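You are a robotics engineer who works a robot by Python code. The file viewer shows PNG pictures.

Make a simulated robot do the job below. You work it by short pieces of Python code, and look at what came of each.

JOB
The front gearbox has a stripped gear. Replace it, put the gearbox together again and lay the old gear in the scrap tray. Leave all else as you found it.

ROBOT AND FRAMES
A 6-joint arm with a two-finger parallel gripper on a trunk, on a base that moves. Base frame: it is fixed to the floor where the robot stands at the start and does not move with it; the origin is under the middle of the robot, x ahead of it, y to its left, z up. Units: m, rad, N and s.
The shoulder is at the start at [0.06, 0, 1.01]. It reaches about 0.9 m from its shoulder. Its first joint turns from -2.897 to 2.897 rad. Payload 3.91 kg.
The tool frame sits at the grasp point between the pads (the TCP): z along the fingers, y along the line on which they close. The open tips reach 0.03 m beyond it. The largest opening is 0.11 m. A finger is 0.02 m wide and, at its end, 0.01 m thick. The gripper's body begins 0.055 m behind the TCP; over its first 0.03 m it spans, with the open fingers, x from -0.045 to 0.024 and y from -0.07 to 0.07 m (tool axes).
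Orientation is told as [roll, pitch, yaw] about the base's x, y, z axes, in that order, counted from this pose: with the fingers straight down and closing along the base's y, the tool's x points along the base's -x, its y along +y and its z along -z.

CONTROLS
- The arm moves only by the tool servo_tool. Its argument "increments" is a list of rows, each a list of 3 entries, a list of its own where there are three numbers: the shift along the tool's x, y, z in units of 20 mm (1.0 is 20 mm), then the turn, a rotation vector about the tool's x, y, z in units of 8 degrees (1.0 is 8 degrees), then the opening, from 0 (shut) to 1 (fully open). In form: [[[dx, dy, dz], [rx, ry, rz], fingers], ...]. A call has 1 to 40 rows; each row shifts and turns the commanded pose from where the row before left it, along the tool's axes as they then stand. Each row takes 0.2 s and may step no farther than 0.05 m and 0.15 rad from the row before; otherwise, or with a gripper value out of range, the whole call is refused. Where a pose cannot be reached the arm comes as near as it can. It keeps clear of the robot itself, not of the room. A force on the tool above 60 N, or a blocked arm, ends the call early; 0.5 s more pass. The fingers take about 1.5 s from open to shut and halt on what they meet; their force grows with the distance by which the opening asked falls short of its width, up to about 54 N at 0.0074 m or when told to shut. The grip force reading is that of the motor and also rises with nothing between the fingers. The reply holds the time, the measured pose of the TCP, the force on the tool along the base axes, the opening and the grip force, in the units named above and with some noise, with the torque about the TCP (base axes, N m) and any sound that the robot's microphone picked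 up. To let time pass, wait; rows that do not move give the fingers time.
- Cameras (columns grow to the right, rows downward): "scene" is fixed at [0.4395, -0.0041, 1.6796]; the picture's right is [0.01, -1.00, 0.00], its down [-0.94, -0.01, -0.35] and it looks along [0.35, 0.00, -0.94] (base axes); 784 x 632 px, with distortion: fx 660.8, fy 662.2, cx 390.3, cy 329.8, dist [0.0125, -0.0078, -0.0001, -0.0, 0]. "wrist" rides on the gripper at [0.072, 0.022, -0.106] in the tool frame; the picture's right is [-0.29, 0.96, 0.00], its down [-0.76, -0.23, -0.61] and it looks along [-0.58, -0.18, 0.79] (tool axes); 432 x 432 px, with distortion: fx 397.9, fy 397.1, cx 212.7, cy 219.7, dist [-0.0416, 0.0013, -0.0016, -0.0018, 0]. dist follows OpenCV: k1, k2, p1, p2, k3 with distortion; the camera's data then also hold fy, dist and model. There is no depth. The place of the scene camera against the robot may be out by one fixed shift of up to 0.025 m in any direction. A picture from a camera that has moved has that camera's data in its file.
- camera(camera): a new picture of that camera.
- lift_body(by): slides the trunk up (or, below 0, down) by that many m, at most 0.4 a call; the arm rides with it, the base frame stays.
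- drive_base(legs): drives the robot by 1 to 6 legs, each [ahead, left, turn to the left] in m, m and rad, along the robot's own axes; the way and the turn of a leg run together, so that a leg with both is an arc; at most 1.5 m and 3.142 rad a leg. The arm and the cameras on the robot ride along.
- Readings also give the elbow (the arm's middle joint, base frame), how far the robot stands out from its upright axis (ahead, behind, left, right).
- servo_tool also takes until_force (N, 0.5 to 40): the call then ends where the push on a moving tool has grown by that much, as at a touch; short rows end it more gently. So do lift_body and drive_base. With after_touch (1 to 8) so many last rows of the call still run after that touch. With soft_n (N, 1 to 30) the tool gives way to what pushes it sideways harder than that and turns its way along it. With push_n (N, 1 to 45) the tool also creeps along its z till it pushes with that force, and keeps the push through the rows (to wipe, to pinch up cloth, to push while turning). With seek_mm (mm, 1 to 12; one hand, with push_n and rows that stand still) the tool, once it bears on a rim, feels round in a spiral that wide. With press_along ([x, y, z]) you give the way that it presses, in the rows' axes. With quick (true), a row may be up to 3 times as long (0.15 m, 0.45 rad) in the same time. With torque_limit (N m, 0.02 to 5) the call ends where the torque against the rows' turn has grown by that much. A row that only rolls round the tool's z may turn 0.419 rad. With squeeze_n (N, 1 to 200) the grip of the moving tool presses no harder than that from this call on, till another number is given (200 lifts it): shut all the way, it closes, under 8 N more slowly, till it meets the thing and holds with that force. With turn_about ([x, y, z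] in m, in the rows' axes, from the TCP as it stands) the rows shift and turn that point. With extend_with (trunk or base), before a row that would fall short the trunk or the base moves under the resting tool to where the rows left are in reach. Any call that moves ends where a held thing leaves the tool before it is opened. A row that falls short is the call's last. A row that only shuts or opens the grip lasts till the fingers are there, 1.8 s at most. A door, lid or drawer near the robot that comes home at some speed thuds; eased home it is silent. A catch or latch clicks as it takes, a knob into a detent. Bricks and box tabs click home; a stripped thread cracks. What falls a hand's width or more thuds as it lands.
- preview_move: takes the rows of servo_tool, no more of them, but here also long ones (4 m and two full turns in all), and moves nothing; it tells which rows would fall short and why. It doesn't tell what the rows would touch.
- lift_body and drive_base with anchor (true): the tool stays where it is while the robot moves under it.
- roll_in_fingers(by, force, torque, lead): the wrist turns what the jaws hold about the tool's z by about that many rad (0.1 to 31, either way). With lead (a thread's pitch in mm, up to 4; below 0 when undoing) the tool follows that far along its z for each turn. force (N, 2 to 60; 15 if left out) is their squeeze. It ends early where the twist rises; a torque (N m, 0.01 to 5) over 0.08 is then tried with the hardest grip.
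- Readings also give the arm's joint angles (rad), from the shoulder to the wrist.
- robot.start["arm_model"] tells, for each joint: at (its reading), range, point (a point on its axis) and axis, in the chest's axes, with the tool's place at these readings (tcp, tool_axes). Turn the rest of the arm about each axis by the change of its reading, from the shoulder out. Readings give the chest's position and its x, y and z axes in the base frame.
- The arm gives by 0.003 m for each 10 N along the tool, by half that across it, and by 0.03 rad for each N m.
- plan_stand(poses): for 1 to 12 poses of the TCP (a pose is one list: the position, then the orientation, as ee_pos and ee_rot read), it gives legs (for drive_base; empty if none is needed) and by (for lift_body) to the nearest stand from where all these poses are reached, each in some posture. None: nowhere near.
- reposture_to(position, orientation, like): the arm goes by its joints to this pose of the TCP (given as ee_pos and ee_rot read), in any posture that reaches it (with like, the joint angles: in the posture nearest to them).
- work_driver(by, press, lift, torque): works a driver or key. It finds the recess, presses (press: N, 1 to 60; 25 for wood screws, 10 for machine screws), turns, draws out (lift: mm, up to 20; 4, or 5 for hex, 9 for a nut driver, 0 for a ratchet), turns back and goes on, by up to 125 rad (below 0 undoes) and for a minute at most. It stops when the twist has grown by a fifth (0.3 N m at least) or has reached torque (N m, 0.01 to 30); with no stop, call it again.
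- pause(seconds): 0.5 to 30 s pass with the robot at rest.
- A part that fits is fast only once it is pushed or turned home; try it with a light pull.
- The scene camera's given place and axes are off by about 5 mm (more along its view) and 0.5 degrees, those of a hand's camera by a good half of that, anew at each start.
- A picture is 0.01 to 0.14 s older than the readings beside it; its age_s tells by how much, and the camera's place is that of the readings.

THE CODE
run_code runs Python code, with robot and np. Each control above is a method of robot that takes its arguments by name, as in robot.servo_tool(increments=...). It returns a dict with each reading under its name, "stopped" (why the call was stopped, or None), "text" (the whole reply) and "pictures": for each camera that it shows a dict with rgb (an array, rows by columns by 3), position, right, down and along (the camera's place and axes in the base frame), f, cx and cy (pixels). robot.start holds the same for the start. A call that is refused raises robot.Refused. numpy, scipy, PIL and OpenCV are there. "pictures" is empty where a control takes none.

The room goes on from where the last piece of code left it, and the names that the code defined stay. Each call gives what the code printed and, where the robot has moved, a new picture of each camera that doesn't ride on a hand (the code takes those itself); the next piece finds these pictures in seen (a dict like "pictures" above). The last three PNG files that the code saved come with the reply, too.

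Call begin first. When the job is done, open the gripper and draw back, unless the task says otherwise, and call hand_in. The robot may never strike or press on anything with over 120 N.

Request:
begin()

```text
The code runs in /workdir/runs/start0.
time: 0.0
ee_pos: [0.4616, 0.0925, 1.0603]
ee_rot: [0.001, 0.0, -0.001]
wrist_force: [0.0, 0.1, -0.7]
moment: [0.01, -0.02, -0.01]
opening: 0.1099
finger_force: 0.1
joint angles: [-0.225, 0.328, 0.0, 1.452, 0.0, 1.361, 0.225]
elbow: [0.1447, 0.017, 1.3617]
trunk travel left (down, up): [-0.45, 0.14]
robot x, y, heading: [0.0015, 0.0028, 0.003]
stands out: [0.508, 0.296, 0.296, 0.296]
chest position: [0.0002, 0.0013, 1.0096]
chest axes: [[1.0, 0.0, -0.0005], [0.0, 1.0, -0.0006], [0.0005, 0.0006, 1.0]]
at 0 s; pictures: scene
```

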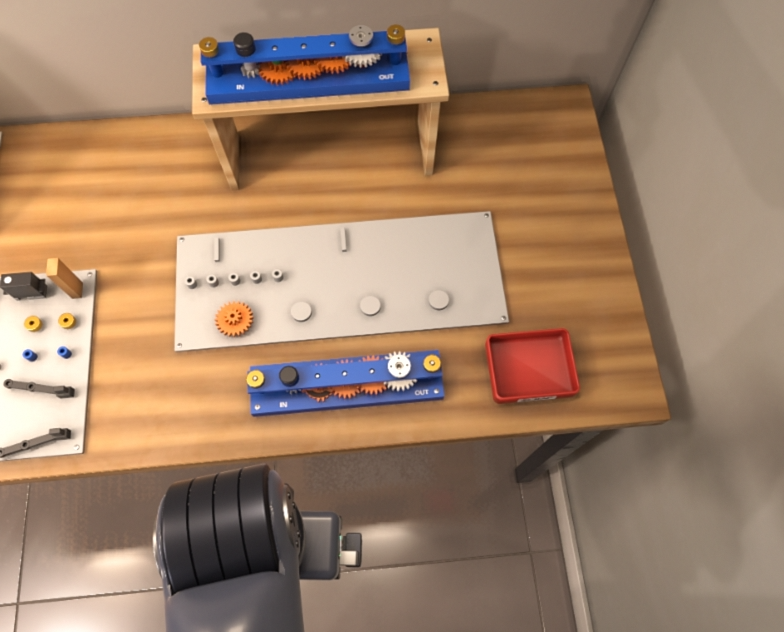

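```python
import pprint
from PIL import Image
s=robot.start
for k,v in s.items():
    if k!='pictures': print(k, v)
p=s['pictures']['scene']
print({k:v for k,v in p.items() if k!='rgb'})
im=Image.fromarray(p['rgb'])
im.crop((230,320,470,430)).resize((1440,660),Image.LANCZOS).save('a.png')
im.crop((170,0,470,130)).resize((1500,650),Image.LANCZOS).save('b.png')
w=robot.camera(camera='wrist')
print(w['text'])
Image.fromarray(w['pictures']['wrist']['rgb']).save('c.png')
print({k:v for k,v in w['pictures']['wrist'].items() if k!='rgb'})
```

```text
stopped None
text time: 0.0
ee_pos: [0.4616, 0.0925, 1.0603]
ee_rot: [0.001, 0.0, -0.001]
wrist_force: [0.0, 0.1, -0.7]
moment: [0.01, -0.02, -0.01]
opening: 0.1099
finger_force: 0.1
joint angles: [-0.225, 0.328, 0.0, 1.452, 0.0, 1.361, 0.225]
elbow: [0.1447, 0.017, 1.3617]
trunk travel left (down, up): [-0.45, 0.14]
robot x, y, heading: [0.0015, 0.0028, 0.003]
stands out: [0.508, 0.296, 0.296, 0.296]
chest position: [0.0002, 0.0013, 1.0096]
chest axes: [[1.0, 0.0, -0.0005], [0.0, 1.0, -0.0006], [0.0005, 0.0006, 1.0]]
time 0.0
ee_pos [0.4616, 0.0925, 1.0603]
ee_rot [0.001, 0.0, -0.001]
wrist_force [0.0, 0.1, -0.7]
moment [0.01, -0.02, -0.01]
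opening 0.1099
finger_force 0.1
joint angles [-0.225, 0.328, 0.0, 1.452, 0.0, 1.361, 0.225]
elbow [0.1447, 0.017, 1.3617]
trunk travel left (down, up) [-0.45, 0.14]
robot x, y, heading [0.0015, 0.0028, 0.003]
stands out [0.508, 0.296, 0.296, 0.296]
chest position [0.0002, 0.0013, 1.0096]
chest axes [[1.0, 0.0, -0.0005], [0.0, 1.0, -0.0006], [0.0005, 0.0006, 1.0]]
arm_model {'at': [-0.22567, 0.32777, 0.0, 1.45194, -0.00017, 1.36188, 0.22567], 'range': [[-2.86234, 2.86234], [-1.46608, 2.05949], [0.0, 0.0], [0.03491, 2.6529], [-2.86234, 2.86234], [-2.00713, 2.00713], [-3.00197, 3.00197]], 'point': [[0.0596, -0.0005, -0.1654], [0.0595, -0.0006, 0.0002], [0.0937, 0.0072, 0.1036], [0.1458, 0.019, 0.3545], [0.2423, 0.0412, 0.3029], [0.4602, 0.0912, 0.2557], [0.4602, 0.0912, 0.1857]], 'axis': [[0.0005, 0.0006, -1.0], [-0.2237, 0.9747, 0.0005], [0.0, 0.0, 0.0], [-0.2237, 0.9747, 0.0005], [0.9536, 0.219, -0.2068], [-0.2237, 0.9747, 0.0004], [0.0005, 0.0005, -1.0]], 'slides': [False, False, False, False, False, False, False], 'tcp': [0.4603, 0.0913, 0.0507], 'tool_axes': [[-1.0, 0.0001, -0.0005], [0.0001, 1.0, 0.0005], [0.0005, 0.0005, -1.0]]}
{'position': array([ 0.4395, -0.0041,  1.6796]), 'right': array([ 0.0117, -0.9999,  0.    ]), 'down': array([-0.9354, -0.011 , -0.3535]), 'along': array([ 0.3535,  0.0041, -0.9354]), 'f': 660.8, 'cx': 390.3, 'cy': 329.8, 'fy': 662.2, 'dist': array([ 0.0125, -0.0078, -0.0001, -0.    ,  0.    ]), 'model': 'radial', 'age_s': 0.093}
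taken
{'position': array([0.3889, 0.1131, 1.1672]), 'right': array([ 0.2889,  0.9574, -0.0013]), 'down': array([ 0.7599, -0.2285,  0.6087]), 'along': array([ 0.5824, -0.177 , -0.7934]), 'f': 397.9, 'cx': 212.7, 'cy': 219.7, 'fy': 397.1, 'dist': array([-0.0416,  0.0013, -0.0016, -0.0018,  0.    ]), 'model': 'radial', 'age_s': 0.042}
at 0 s; pictures: a.png, b.png, c.png
```

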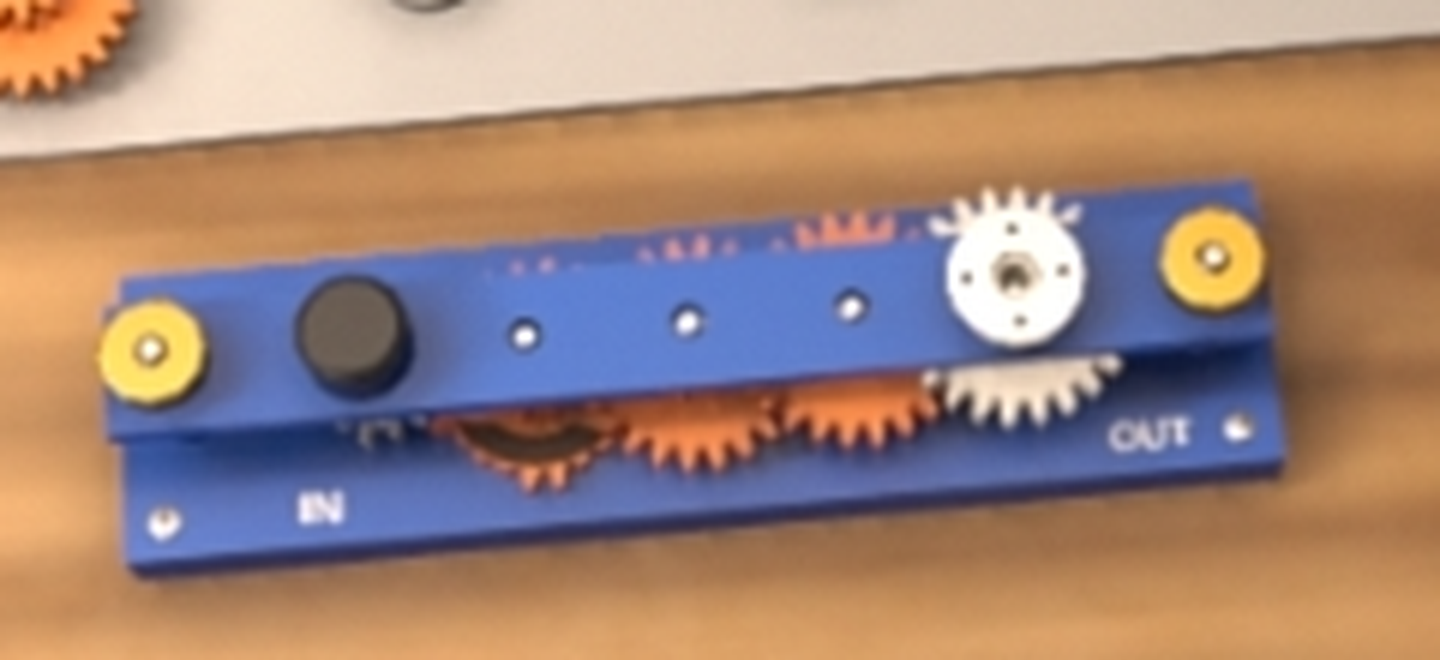

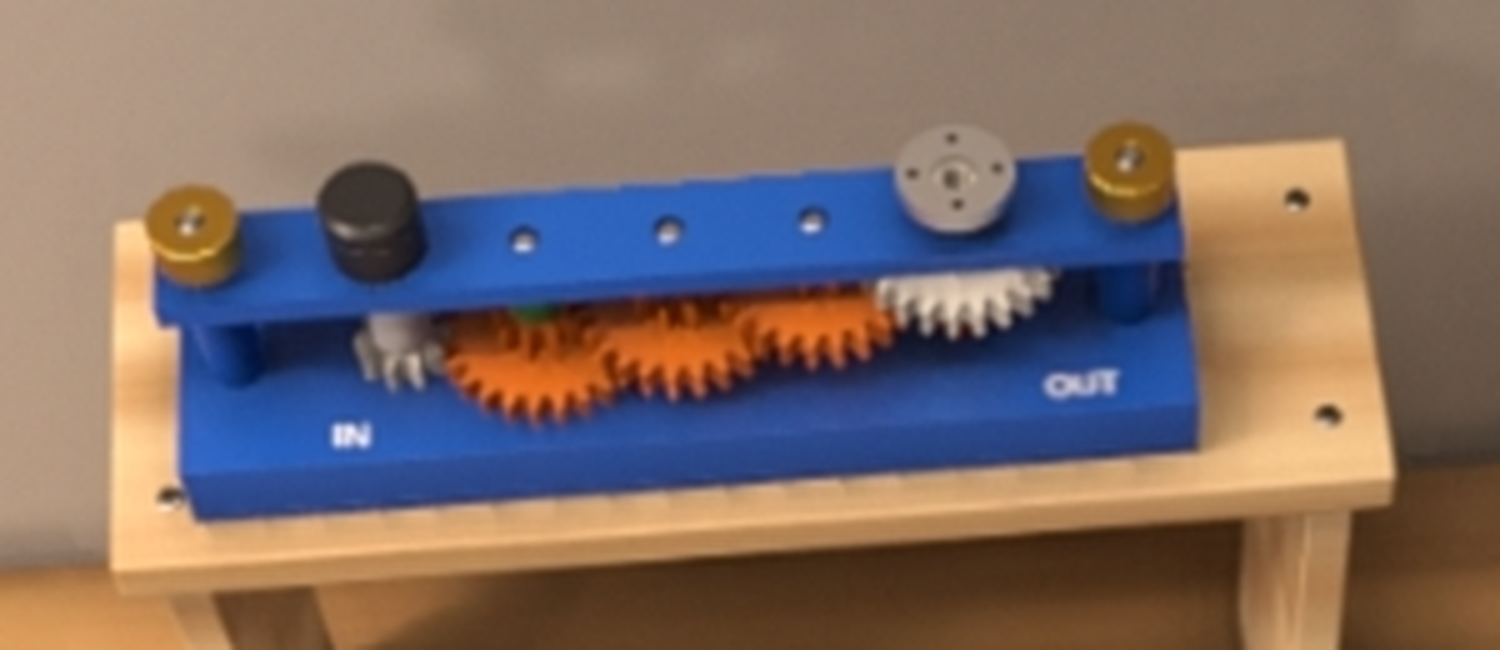

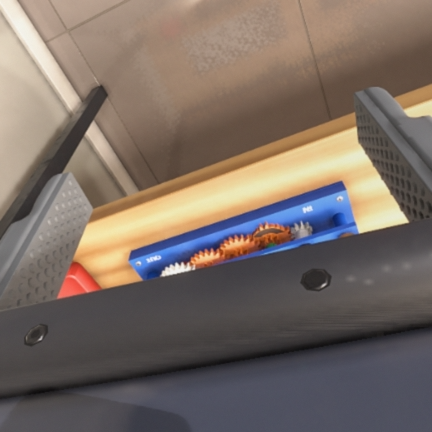

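```python
import cv2, time
from scipy.spatial.transform import Rotation as Rot
R0=np.diag([-1.,1.,-1.])
def rpy2R(r): return Rot.from_euler('xyz',r).as_matrix()@R0
def R2rpy(R): return Rot.from_matrix(R@R0.T).as_euler('xyz')
def Kd(p): return np.array([[p['f'],0,p['cx']],[0,p['fy'],p['cy']],[0,0,1.]]), np.array(p['dist'],float)
def camR(p):
    M=np.array([p['right'],p['down'],p['along']],float).T
    U,S,Vt=np.linalg.svd(M); return U@Vt
def ray(p,u,v):
    K,d=Kd(p)
    x=cv2.undistortPoints(np.array([[[u,v]]],float),K,d)[0,0]
    r=camR(p)@np.array([x[0],x[1],1.]); return np.array(p['position'],float), r/np.linalg.norm(r)
def onz(p,u,v,z):
    o,r=ray(p,u,v); return o+r*(z-o[2])/r[2]
def proj(p,X):
    K,d=Kd(p); X=np.atleast_2d(np.array(X,float))
    Xc=(X-np.array(p['position']))@camR(p)
    return cv2.projectPoints(Xc,np.zeros(3),np.zeros(3),K,d)[0][:,0]
def tri(obs):
    A=np.zeros((3,3));b=np.zeros(3);rs=[]
    for p,u,v in obs:
        o,r=ray(p,u,v);M=np.eye(3)-np.outer(r,r);A+=M;b+=M@o;rs.append((o,M))
    X=np.linalg.solve(A,b)
    return X,[round(float(np.linalg.norm(M@(X-o))),4) for o,M in rs]
sc0=s['pictures']['scene']; w0=w['pictures']['wrist']
print(tri([(sc0,257.2,407),(w0,340,199)]))
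print(tri([(sc0,436.5,391.3),(w0,138,264)]))
```

```text
(array([0.65063858, 0.17298249, 0.82755463]), [0.001, 0.001])
(array([ 0.67315414, -0.06323693,  0.83170701]), [0.0008, 0.0008])
at 0 s; pictures: none, as the robot has not moved
```

```python
for n,(u,v,z) in dict(nutL=(255.3,378.5,.885),nutR=(432,363,.885),knob=(289,375.5,.89),a1=(317.5,375.8,.87),a2=(344.5,373.5,.87),a3=(371.7,371,.87),out=(399,366,.885),
  spare=(234,318,.825),d1=(301,311,.82),d2=(370,305,.82),d3=(438,299,.82),p1=(191,282,.83),p5=(278,274,.83),r1=(216,249,.83),r2=(343,239,.83),tray=(532,366,.82),edge1=(100,476,.81),edge2=(668,421,.81),shelf=(320,108,1.0)).items():
    print(n,onz(sc0,u,v,z).round(3))
poses=[[0.69,0.17,0.88,0,0,0],[0.69,-0.06,0.88,0,0,0],[0.78,0.21,0.83,0,0,0],[0.9,0.25,0.84,0,0,0],[0.9,0.05,0.95,0,0,0],[0.7,-0.19,0.9,0,0,0],[0.8,-0.07,0.83,0,0,0]]
r=robot.plan_stand(poses=poses);print(r['text'])
im.crop((160,195,520,360)).resize((1440,660),Image.LANCZOS).save('a.png')
im.crop((470,315,600,415)).resize((1040,800),Image.LANCZOS).save('b.png')
```

```text
nutL [0.673 0.167 0.885]
nutR [ 0.696 -0.054  0.885]
knob [0.676 0.125 0.89 ]
a1 [0.682 0.092 0.87 ]
a2 [0.685 0.057 0.87 ]
a3 [0.689 0.023 0.87 ]
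out [ 0.691 -0.012  0.885]
spare [0.777 0.217 0.825]
d1 [0.791 0.126 0.82 ]
d2 [0.801 0.029 0.82 ]
d3 [ 0.812 -0.067  0.82 ]
p1 [0.829 0.282 0.83 ]
p5 [0.843 0.16  0.83 ]
r1 [0.882 0.252 0.83 ]
r2 [0.9  0.07 0.83]
tray [ 0.714 -0.194  0.82 ]
edge1 [0.562 0.373 0.81 ]
edge2 [ 0.643 -0.372  0.81 ]
shelf [0.993 0.091 1.   ]
legs: [[0.3, 0.075, 0.0]]
by: 0.0
at 0 s; pictures: scene, a.png, b.png
```

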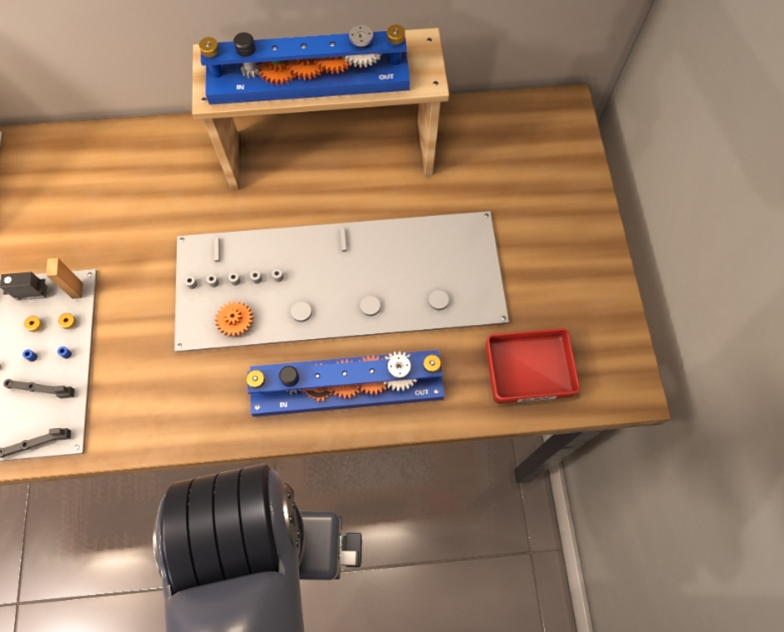

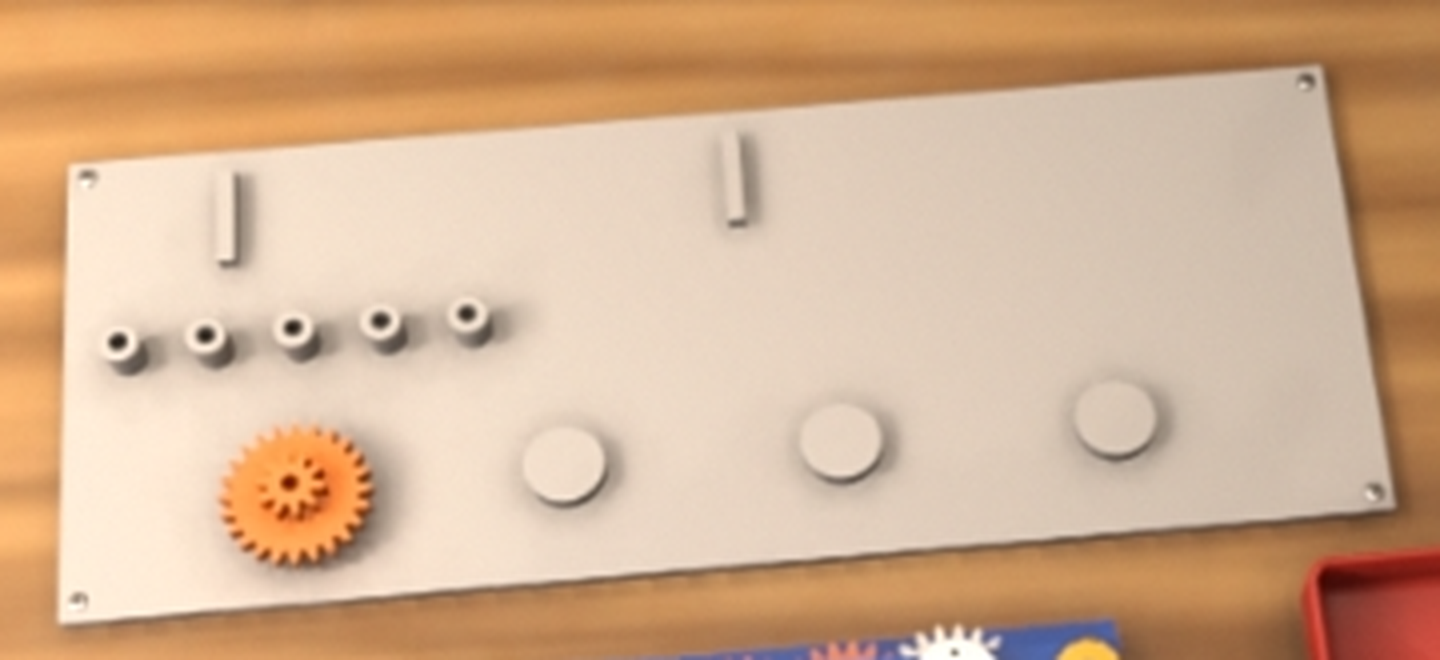

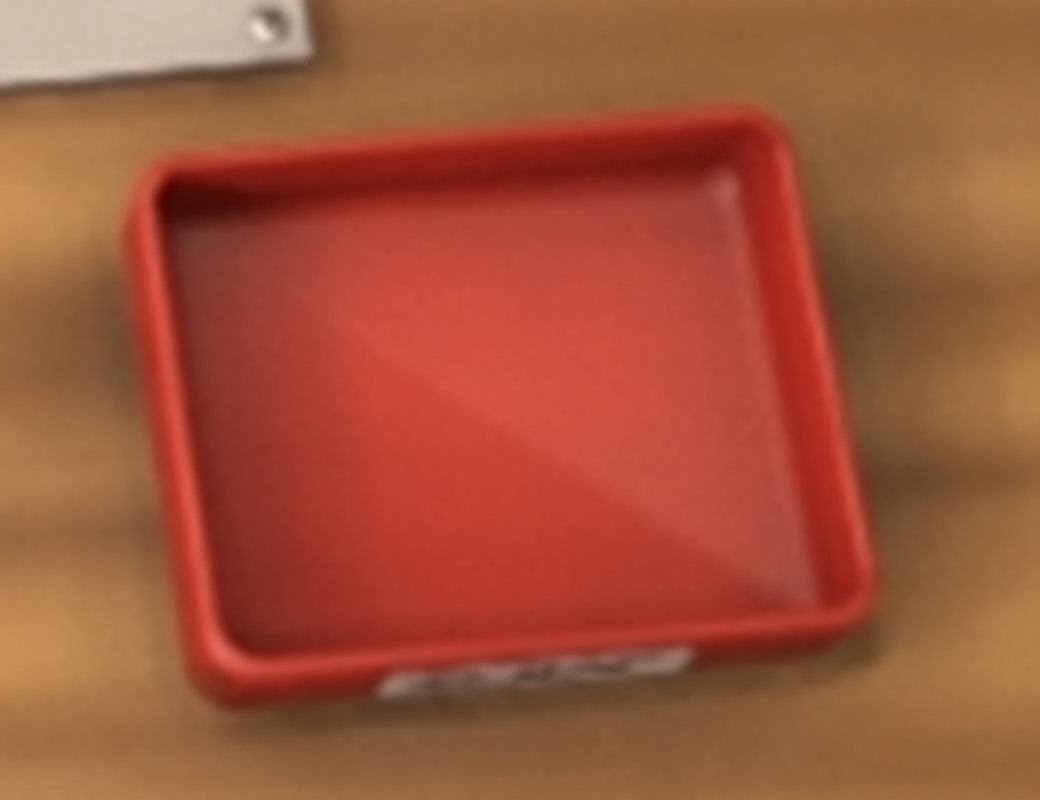

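```python
ST={}
def upd(r):
    if 'ee_pos' in r:
        ST['r']=r; ST['p']=np.array(r['ee_pos'],float); ST['R']=rpy2R(r['ee_rot'])
    return r
def brief(r,tag=''):
    print(tag,'t',r.get('time'),'p',r.get('ee_pos'),'rot',r.get('ee_rot'),'F',r.get('wrist_force'),'M',r.get('moment'),'op',r.get('opening'),'gf',r.get('finger_force'),'STOP' if r['stopped'] else '',r['stopped'] or '')
    for l in r['text'].split('\n'):
        if any(k in l.lower() for k in ['sound','click','thud','heard']): print('   ',l)
r=upd(robot.drive_base(legs=[[0.25,0.07,0.0]]));print(r['text'])
PICS={}
def snap(name,scale=2,save=True):
    w=robot.camera(camera='wrist'); p=w['pictures']['wrist']; PICS[name]=p
    if save:
        Image.fromarray(p['rgb']).resize((432*scale,432*scale),Image.BICUBIC).save(name+'.png')
    return p
snap('w1')
```

```text
time: 2.1
ee_pos: [0.714, 0.1644, 1.0594]
ee_rot: [-0.001, 0.002, -0.001]
wrist_force: [0.7, 0.6, 0.4]
moment: [-0.02, 0.01, -0.01]
opening: 0.1099
finger_force: 0.0
joint angles: [-0.225, 0.328, 0.0, 1.452, 0.0, 1.361, 0.225]
elbow: [0.398, 0.0917, 1.3634]
trunk travel left (down, up): [-0.45, 0.14]
robot x, y, heading: [0.2506, 0.0716, -0.002]
stands out: [0.508, 0.296, 0.296, 0.296]
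chest position: [0.2517, 0.0714, 1.0087]
chest axes: [[1.0, 0.0, -0.0006], [0.0, 1.0, -0.0006], [0.0006, 0.0006, 1.0]]
at 2 s; pictures: scene, w1.png
```

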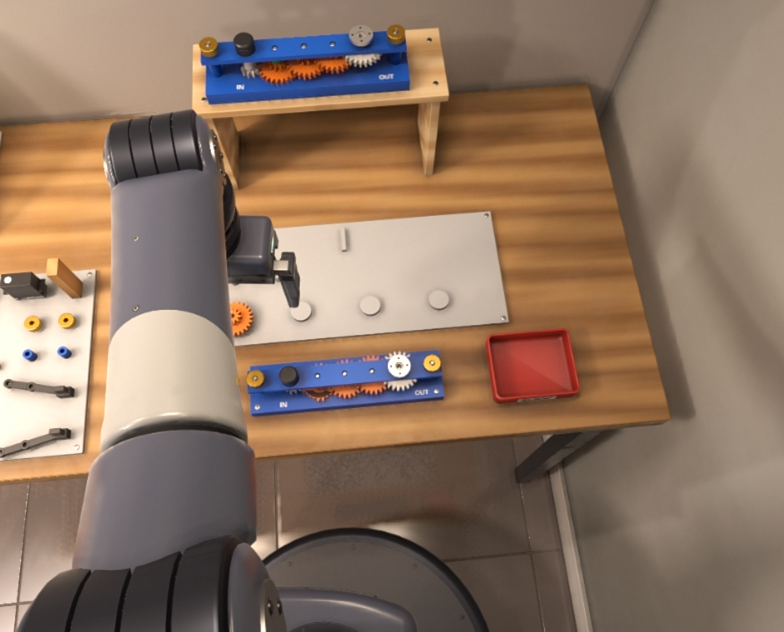

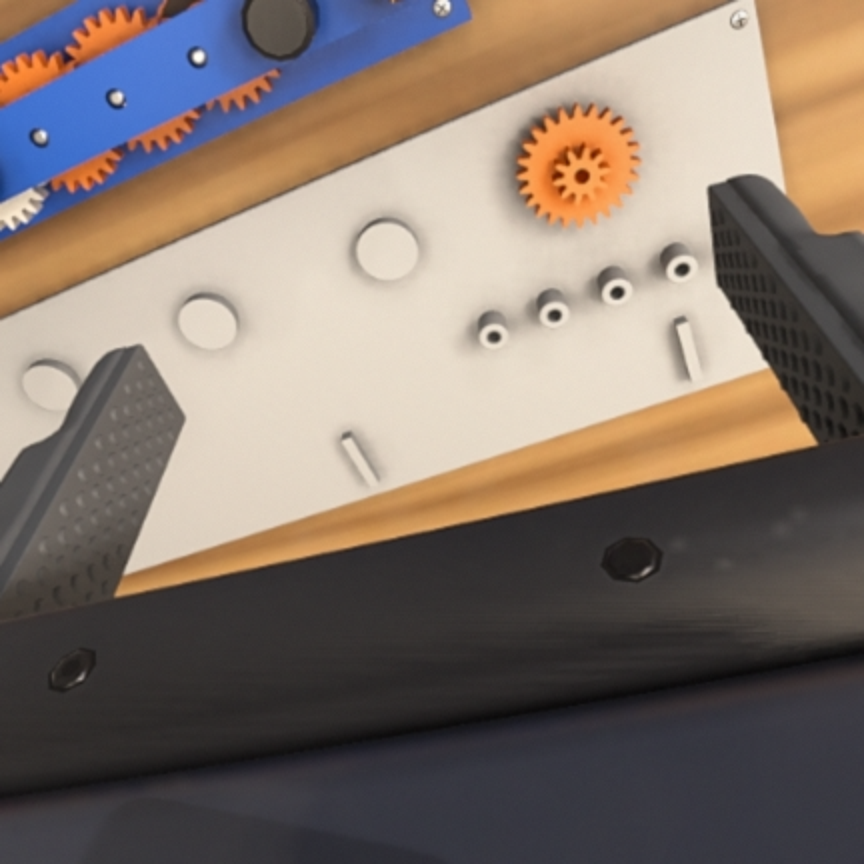

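```python
ST['op']=1.0
def mkrows(p0,Ra,p1,Rb,op,step=0.03,astep=0.12,nmin=1):
    dp=np.array(p1)-p0; rv=Rot.from_matrix(Ra.T@Rb).as_rotvec()
    n=max(nmin,int(np.ceil(np.linalg.norm(dp)/step)),int(np.ceil(np.linalg.norm(rv)/astep)))
    rows=[];R=Ra.copy()
    for i in range(n):
        d=R.T@(dp/n)
        rows.append([(d/0.02).tolist(),(rv/n/np.radians(8)).tolist(),float(op)])
        R=R@Rot.from_rotvec(rv/n).as_matrix()
    return rows
def Z(op=None,n=1): return [[[0,0,0],[0,0,0],float(ST['op'] if op is None else op)] for _ in range(n)]
def goto(p,rpy=None,op=None,step=0.03,astep=0.12,R=None,hold=0,pr=True,**kw):
    if op is not None: ST['op']=op
    Rb=R if R is not None else (ST['R'] if rpy is None else rpy2R(rpy))
    rows=mkrows(ST['p'],ST['R'],p,Rb,ST['op'],step,astep)+Z(n=hold)
    while rows:
        r=upd(robot.servo_tool(increments=rows[:40],**kw)); rows=rows[40:]
        if r['stopped']: break
    if pr: brief(r)
    return r
YAW=0.1
r=goto([0.66,0.08,0.99],[0,0,YAW]);print(r['text']); snap('w2')
r=goto([0.60,0.08,0.93],[0,-0.25,YAW]); snap('w3')
```

```text
t 3.6 p [0.6582, 0.0785, 0.9911] rot [-0.004, 0.002, 0.102] F [-0.4, 0.3, 0.1] M [0.0, 0.0, -0.01] op 0.1099 gf 0.1  
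time: 3.6
ee_pos: [0.6582, 0.0785, 0.9911]
ee_rot: [-0.004, 0.002, 0.102]
wrist_force: [-0.4, 0.3, 0.1]
moment: [0.0, 0.0, -0.01]
opening: 0.1099
finger_force: 0.1
joint angles: [-0.021, 0.244, 0.0, 1.782, -0.003, 1.117, -0.079]
elbow: [0.3698, 0.0696, 1.371]
joints allow a turn about the tool's z of: [2.967, -2.793]
trunk travel left (down, up): [-0.45, 0.14]
robot x, y, heading: [0.2505, 0.0716, -0.002]
stands out: [0.454, 0.296, 0.296, 0.296]
chest position: [0.2514, 0.0712, 1.0087]
chest axes: [[1.0, 0.0001, -0.0003], [-0.0001, 1.0, -0.0005], [0.0003, 0.0005, 1.0]]
 t 4.5 p [0.5993, 0.0796, 0.9299] rot [0.003, -0.252, 0.099] F [-1.6, -0.4, 0.2] M [0.01, 0.01, 0.01] op 0.1099 gf 0.0
at 5 s; pictures: scene, w2.png, w3.png
```

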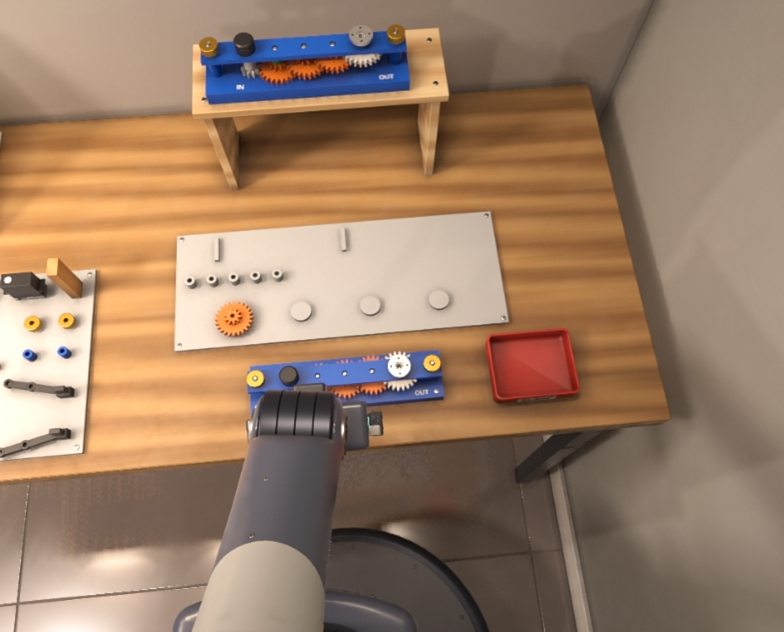

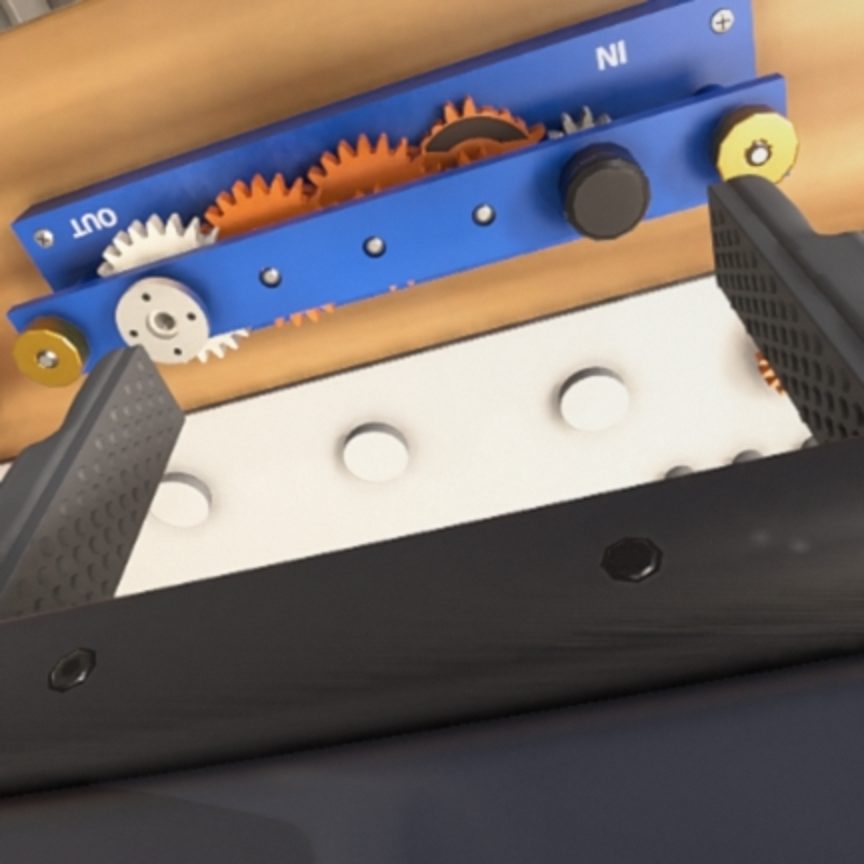

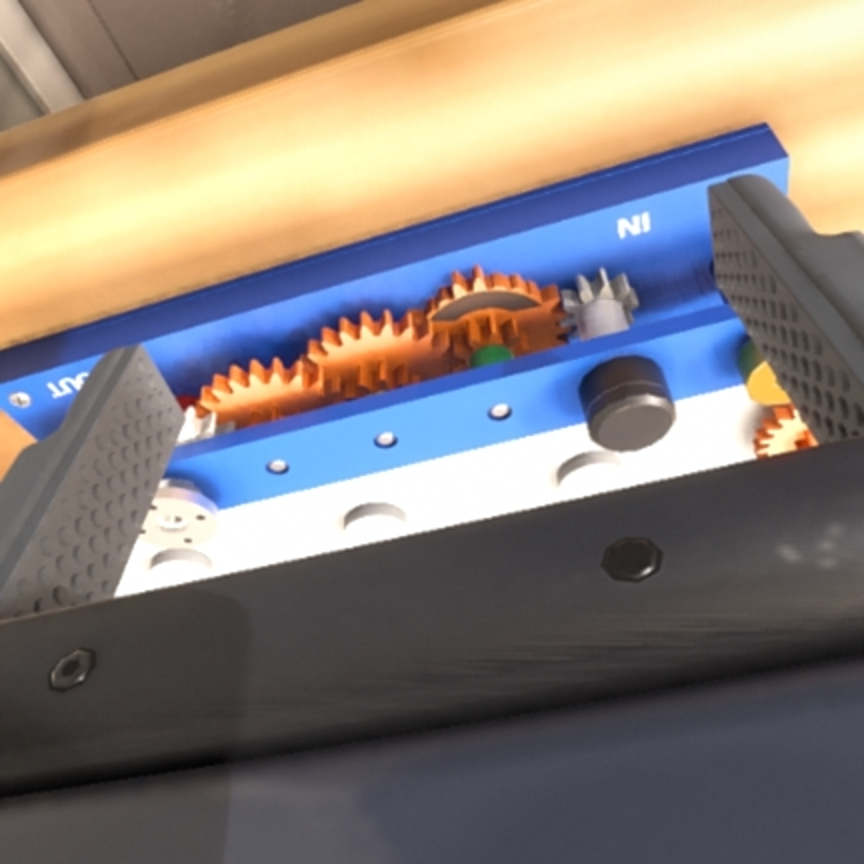

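```python
def prev(p,rpy,op=None):
    rows=mkrows(ST['p'],ST['R'],p,rpy2R(rpy),ST['op'],0.05,0.15)
    print(p,rpy,robot.preview_move(increments=rows[:40])['text'])
prev([0.60,0.08,0.88],[0,-0.5,YAW])
prev([0.60,0.08,0.87],[0,-0.65,YAW])
w2=PICS['w2'];w3=PICS['w3'];w1=PICS['w1']
def T(*a): 
    return tri([(PICS[n],(u+0.5)/2-0.5,(v+0.5)/2-0.5) for n,u,v in a])
print('a1',T(('w1',198,57),('w2',483,213),('w3',499,410)))
print('a2',T(('w1',116,98),('w2',374,245),('w3',385,439)))
print('a3',T(('w1',40,136),('w2',270,276),('w3',277,466)))
print('knob',T(('w1',278,27),('w2',607,203),('w3',632,422)))
print('out',T(('w2',162,322),('w3',172,519)))
print('d1',T(('w1',387,251),('w2',594,403)))
print('d2',T(('w1',208,323),('w2',377,455)))
print('screwOUT',T(('w2',43,238),('w3',19,399)))
```

```text
[0.6, 0.08, 0.88] [0, -0.5, 0.1] would fall short: row 2 (row 2: the arm can't take that pose from this posture; short by 0.006 m and 0.035 rad; another posture of the arm reaches the last pose; with extend_with the robot looks for a place from which the rows are in reach)
[0.6, 0.08, 0.87] [0, -0.65, 0.1] would fall short: row 2, 3 (row 2: the arm can't take that pose from this posture; short by 0.005 m and 0.035 rad; another posture of the arm reaches the last pose; with extend_with the robot looks for a place from which the rows are in reach)
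a1 (array([0.6755943 , 0.09172613, 0.86981098]), [0.0008, 0.0002, 0.0008])
a2 (array([0.67908974, 0.05783188, 0.87022833]), [0.0007, 0.0002, 0.0008])
a3 (array([0.6825832 , 0.02409158, 0.87042595]), [0.001, 0.0003, 0.0008])
knob (array([0.67326164, 0.12557314, 0.88432455]), [0.0002, 0.0002, 0.0003])
out (array([ 0.68639866, -0.01020165,  0.88102844]), [0.0002, 0.0002])
d1 (array([0.77977243, 0.12437537, 0.82866325]), [0.0004, 0.0004])
d2 (array([0.78940466, 0.03067648, 0.82903828]), [0.0001, 0.0001])
screwOUT (array([ 0.66745648, -0.05925605,  0.83767527]), [0.0, 0.0])
at 5 s; pictures: scene
```

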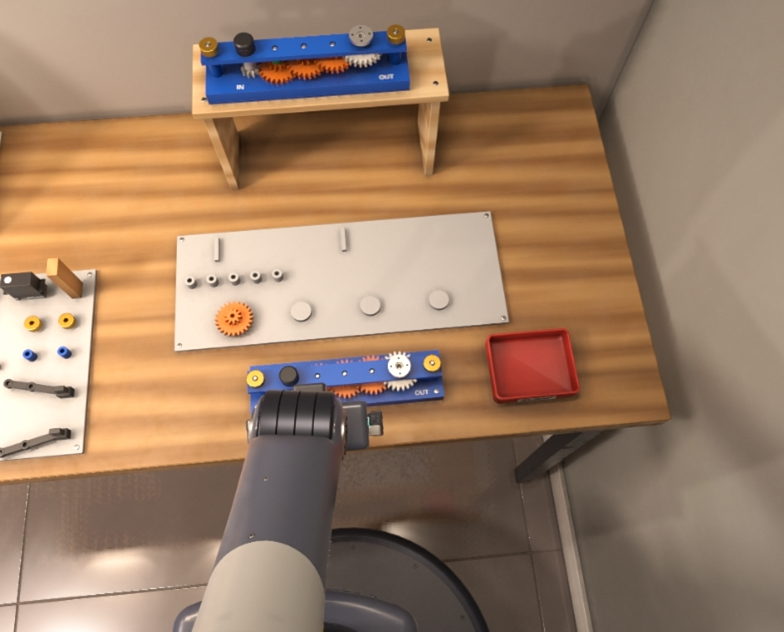

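```python
goto([0.61,0.08,0.95],[0,-0.25,YAW])
r=upd(robot.lift_body(by=0.10,anchor=True));print(r['text'])
prev([0.60,0.08,0.88],[0,-0.5,YAW])
prev([0.60,0.08,0.87],[0,-0.65,YAW])
prev([0.62,0.12,0.90],[0,-0.6,YAW])
```

```text
t 5.2 p [0.6117, 0.0797, 0.9498] rot [0.002, -0.249, 0.099] F [-0.4, -0.1, 0.5] M [0.03, 0.0, 0.0] op 0.1099 gf 0.0  
time: 7.4
ee_pos: [0.6116, 0.0795, 0.9487]
ee_rot: [0.002, -0.249, 0.099]
wrist_force: [0.0, 0.6, -0.1]
moment: [-0.02, 0.02, 0.01]
opening: 0.1099
finger_force: 0.0
joint angles: [-0.014, 0.398, 0.0, 2.241, 0.093, 0.257, -0.173]
elbow: [0.4246, 0.0734, 1.4555]
trunk travel left (down, up): [-0.55, 0.04]
robot x, y, heading: [0.2505, 0.0716, -0.002]
stands out: [0.39, 0.296, 0.296, 0.296]
chest position: [0.2516, 0.0711, 1.1089]
chest axes: [[1.0, 0.0001, -0.0003], [-0.0001, 1.0, -0.0004], [0.0003, 0.0004, 1.0]]
[0.6, 0.08, 0.88] [0, -0.5, 0.1] would fall short: row 1, 2 (row 1: the arm can't take that pose from this posture; short by 0.016 m and 0.052 rad; another posture of the arm reaches the last pose; with extend_with the robot looks for a place from which the rows are in reach)
[0.6, 0.08, 0.87] [0, -0.65, 0.1] would fall short: row 1, 2, 3 (row 1: the arm can't take that pose from this posture; short by 0.008 m and 0.035 rad; another posture of the arm reaches the last pose; with extend_with the robot looks for a place from which the rows are in reach)
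[0.62, 0.12, 0.9] [0, -0.6, 0.1] every row is in reach
at 7 s; pictures: scene
```

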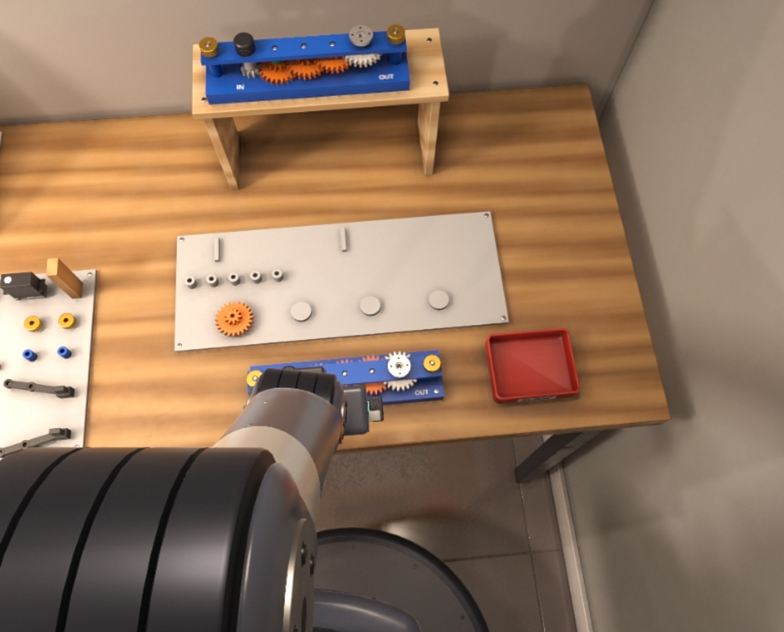

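```python
r=upd(robot.lift_body(by=-0.22,anchor=True));print(r['text'])
prev([0.60,0.08,0.88],[0,-0.5,YAW])
prev([0.60,0.08,0.87],[0,-0.65,YAW])
prev([0.61,0.12,0.88],[0,-0.6,YAW])
```

```text
time: 11.1
ee_pos: [0.6102, 0.0793, 0.95]
ee_rot: [0.002, -0.249, 0.099]
wrist_force: [-0.9, 0.0, 0.4]
moment: [-0.01, 0.01, 0.03]
opening: 0.1099
finger_force: 0.0
joint angles: [-0.014, -0.117, 0.0, 1.904, 0.026, 1.107, -0.094]
elbow: [0.2361, 0.074, 1.2493]
trunk travel left (down, up): [-0.33, 0.26]
robot x, y, heading: [0.2505, 0.0716, -0.002]
stands out: [0.39, 0.296, 0.296, 0.296]
chest position: [0.2516, 0.071, 0.892]
chest axes: [[1.0, 0.0001, 0.0], [-0.0001, 1.0, -0.0004], [0.0, 0.0004, 1.0]]
[0.6, 0.08, 0.88] [0, -0.5, 0.1] every row is in reach
[0.6, 0.08, 0.87] [0, -0.65, 0.1] every row is in reach
[0.61, 0.12, 0.88] [0, -0.6, 0.1] every row is in reach
at 11 s; pictures: scene
```

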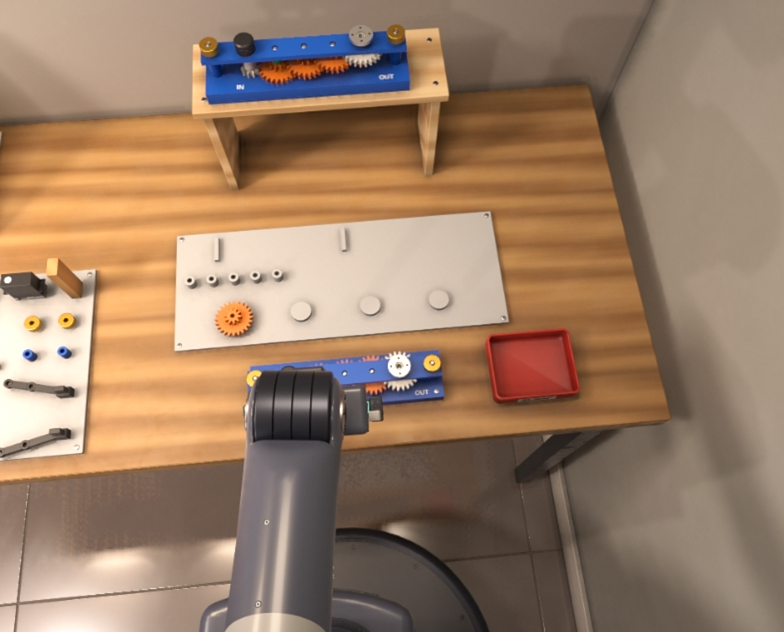

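```python
def snapr(name,scale=2):
    p=snap(name,save=False); p['ee_p']=ST['p'].copy(); p['ee_R']=ST['R'].copy()
    Image.fromarray(p['rgb'][::-1,::-1][150:]).resize((432*3,282*3),Image.BICUBIC).save(name+'.png'); return p
goto([0.605,0.115,0.87],[0,-0.65,YAW],hold=1); snapr('s1')
goto([0.612,0.05,0.87],[0,-0.65,YAW],hold=1); snapr('s2')
goto([0.618,-0.02,0.87],[0,-0.65,YAW],hold=1); snapr('s3');
```

```text
t 12.5 p [0.6057, 0.1157, 0.8707] rot [0.0, -0.652, 0.101] F [-0.2, 0.9, 0.1] M [0.01, 0.04, -0.01] op 0.1099 gf 0.0  
 t 13.6 p [0.6124, 0.0507, 0.872] rot [0.002, -0.652, 0.101] F [-0.3, 0.3, -0.1] M [-0.02, 0.01, 0.02] op 0.1099 gf 0.0  
 t 14.7 p [0.618, -0.0204, 0.8685] rot [-0.001, -0.651, 0.102] F [0.5, 0.1, 0.1] M [0.0, 0.01, -0.01] op 0.1099 gf 0.0
at 15 s; pictures: scene, s1.png, s2.png, s3.png
```

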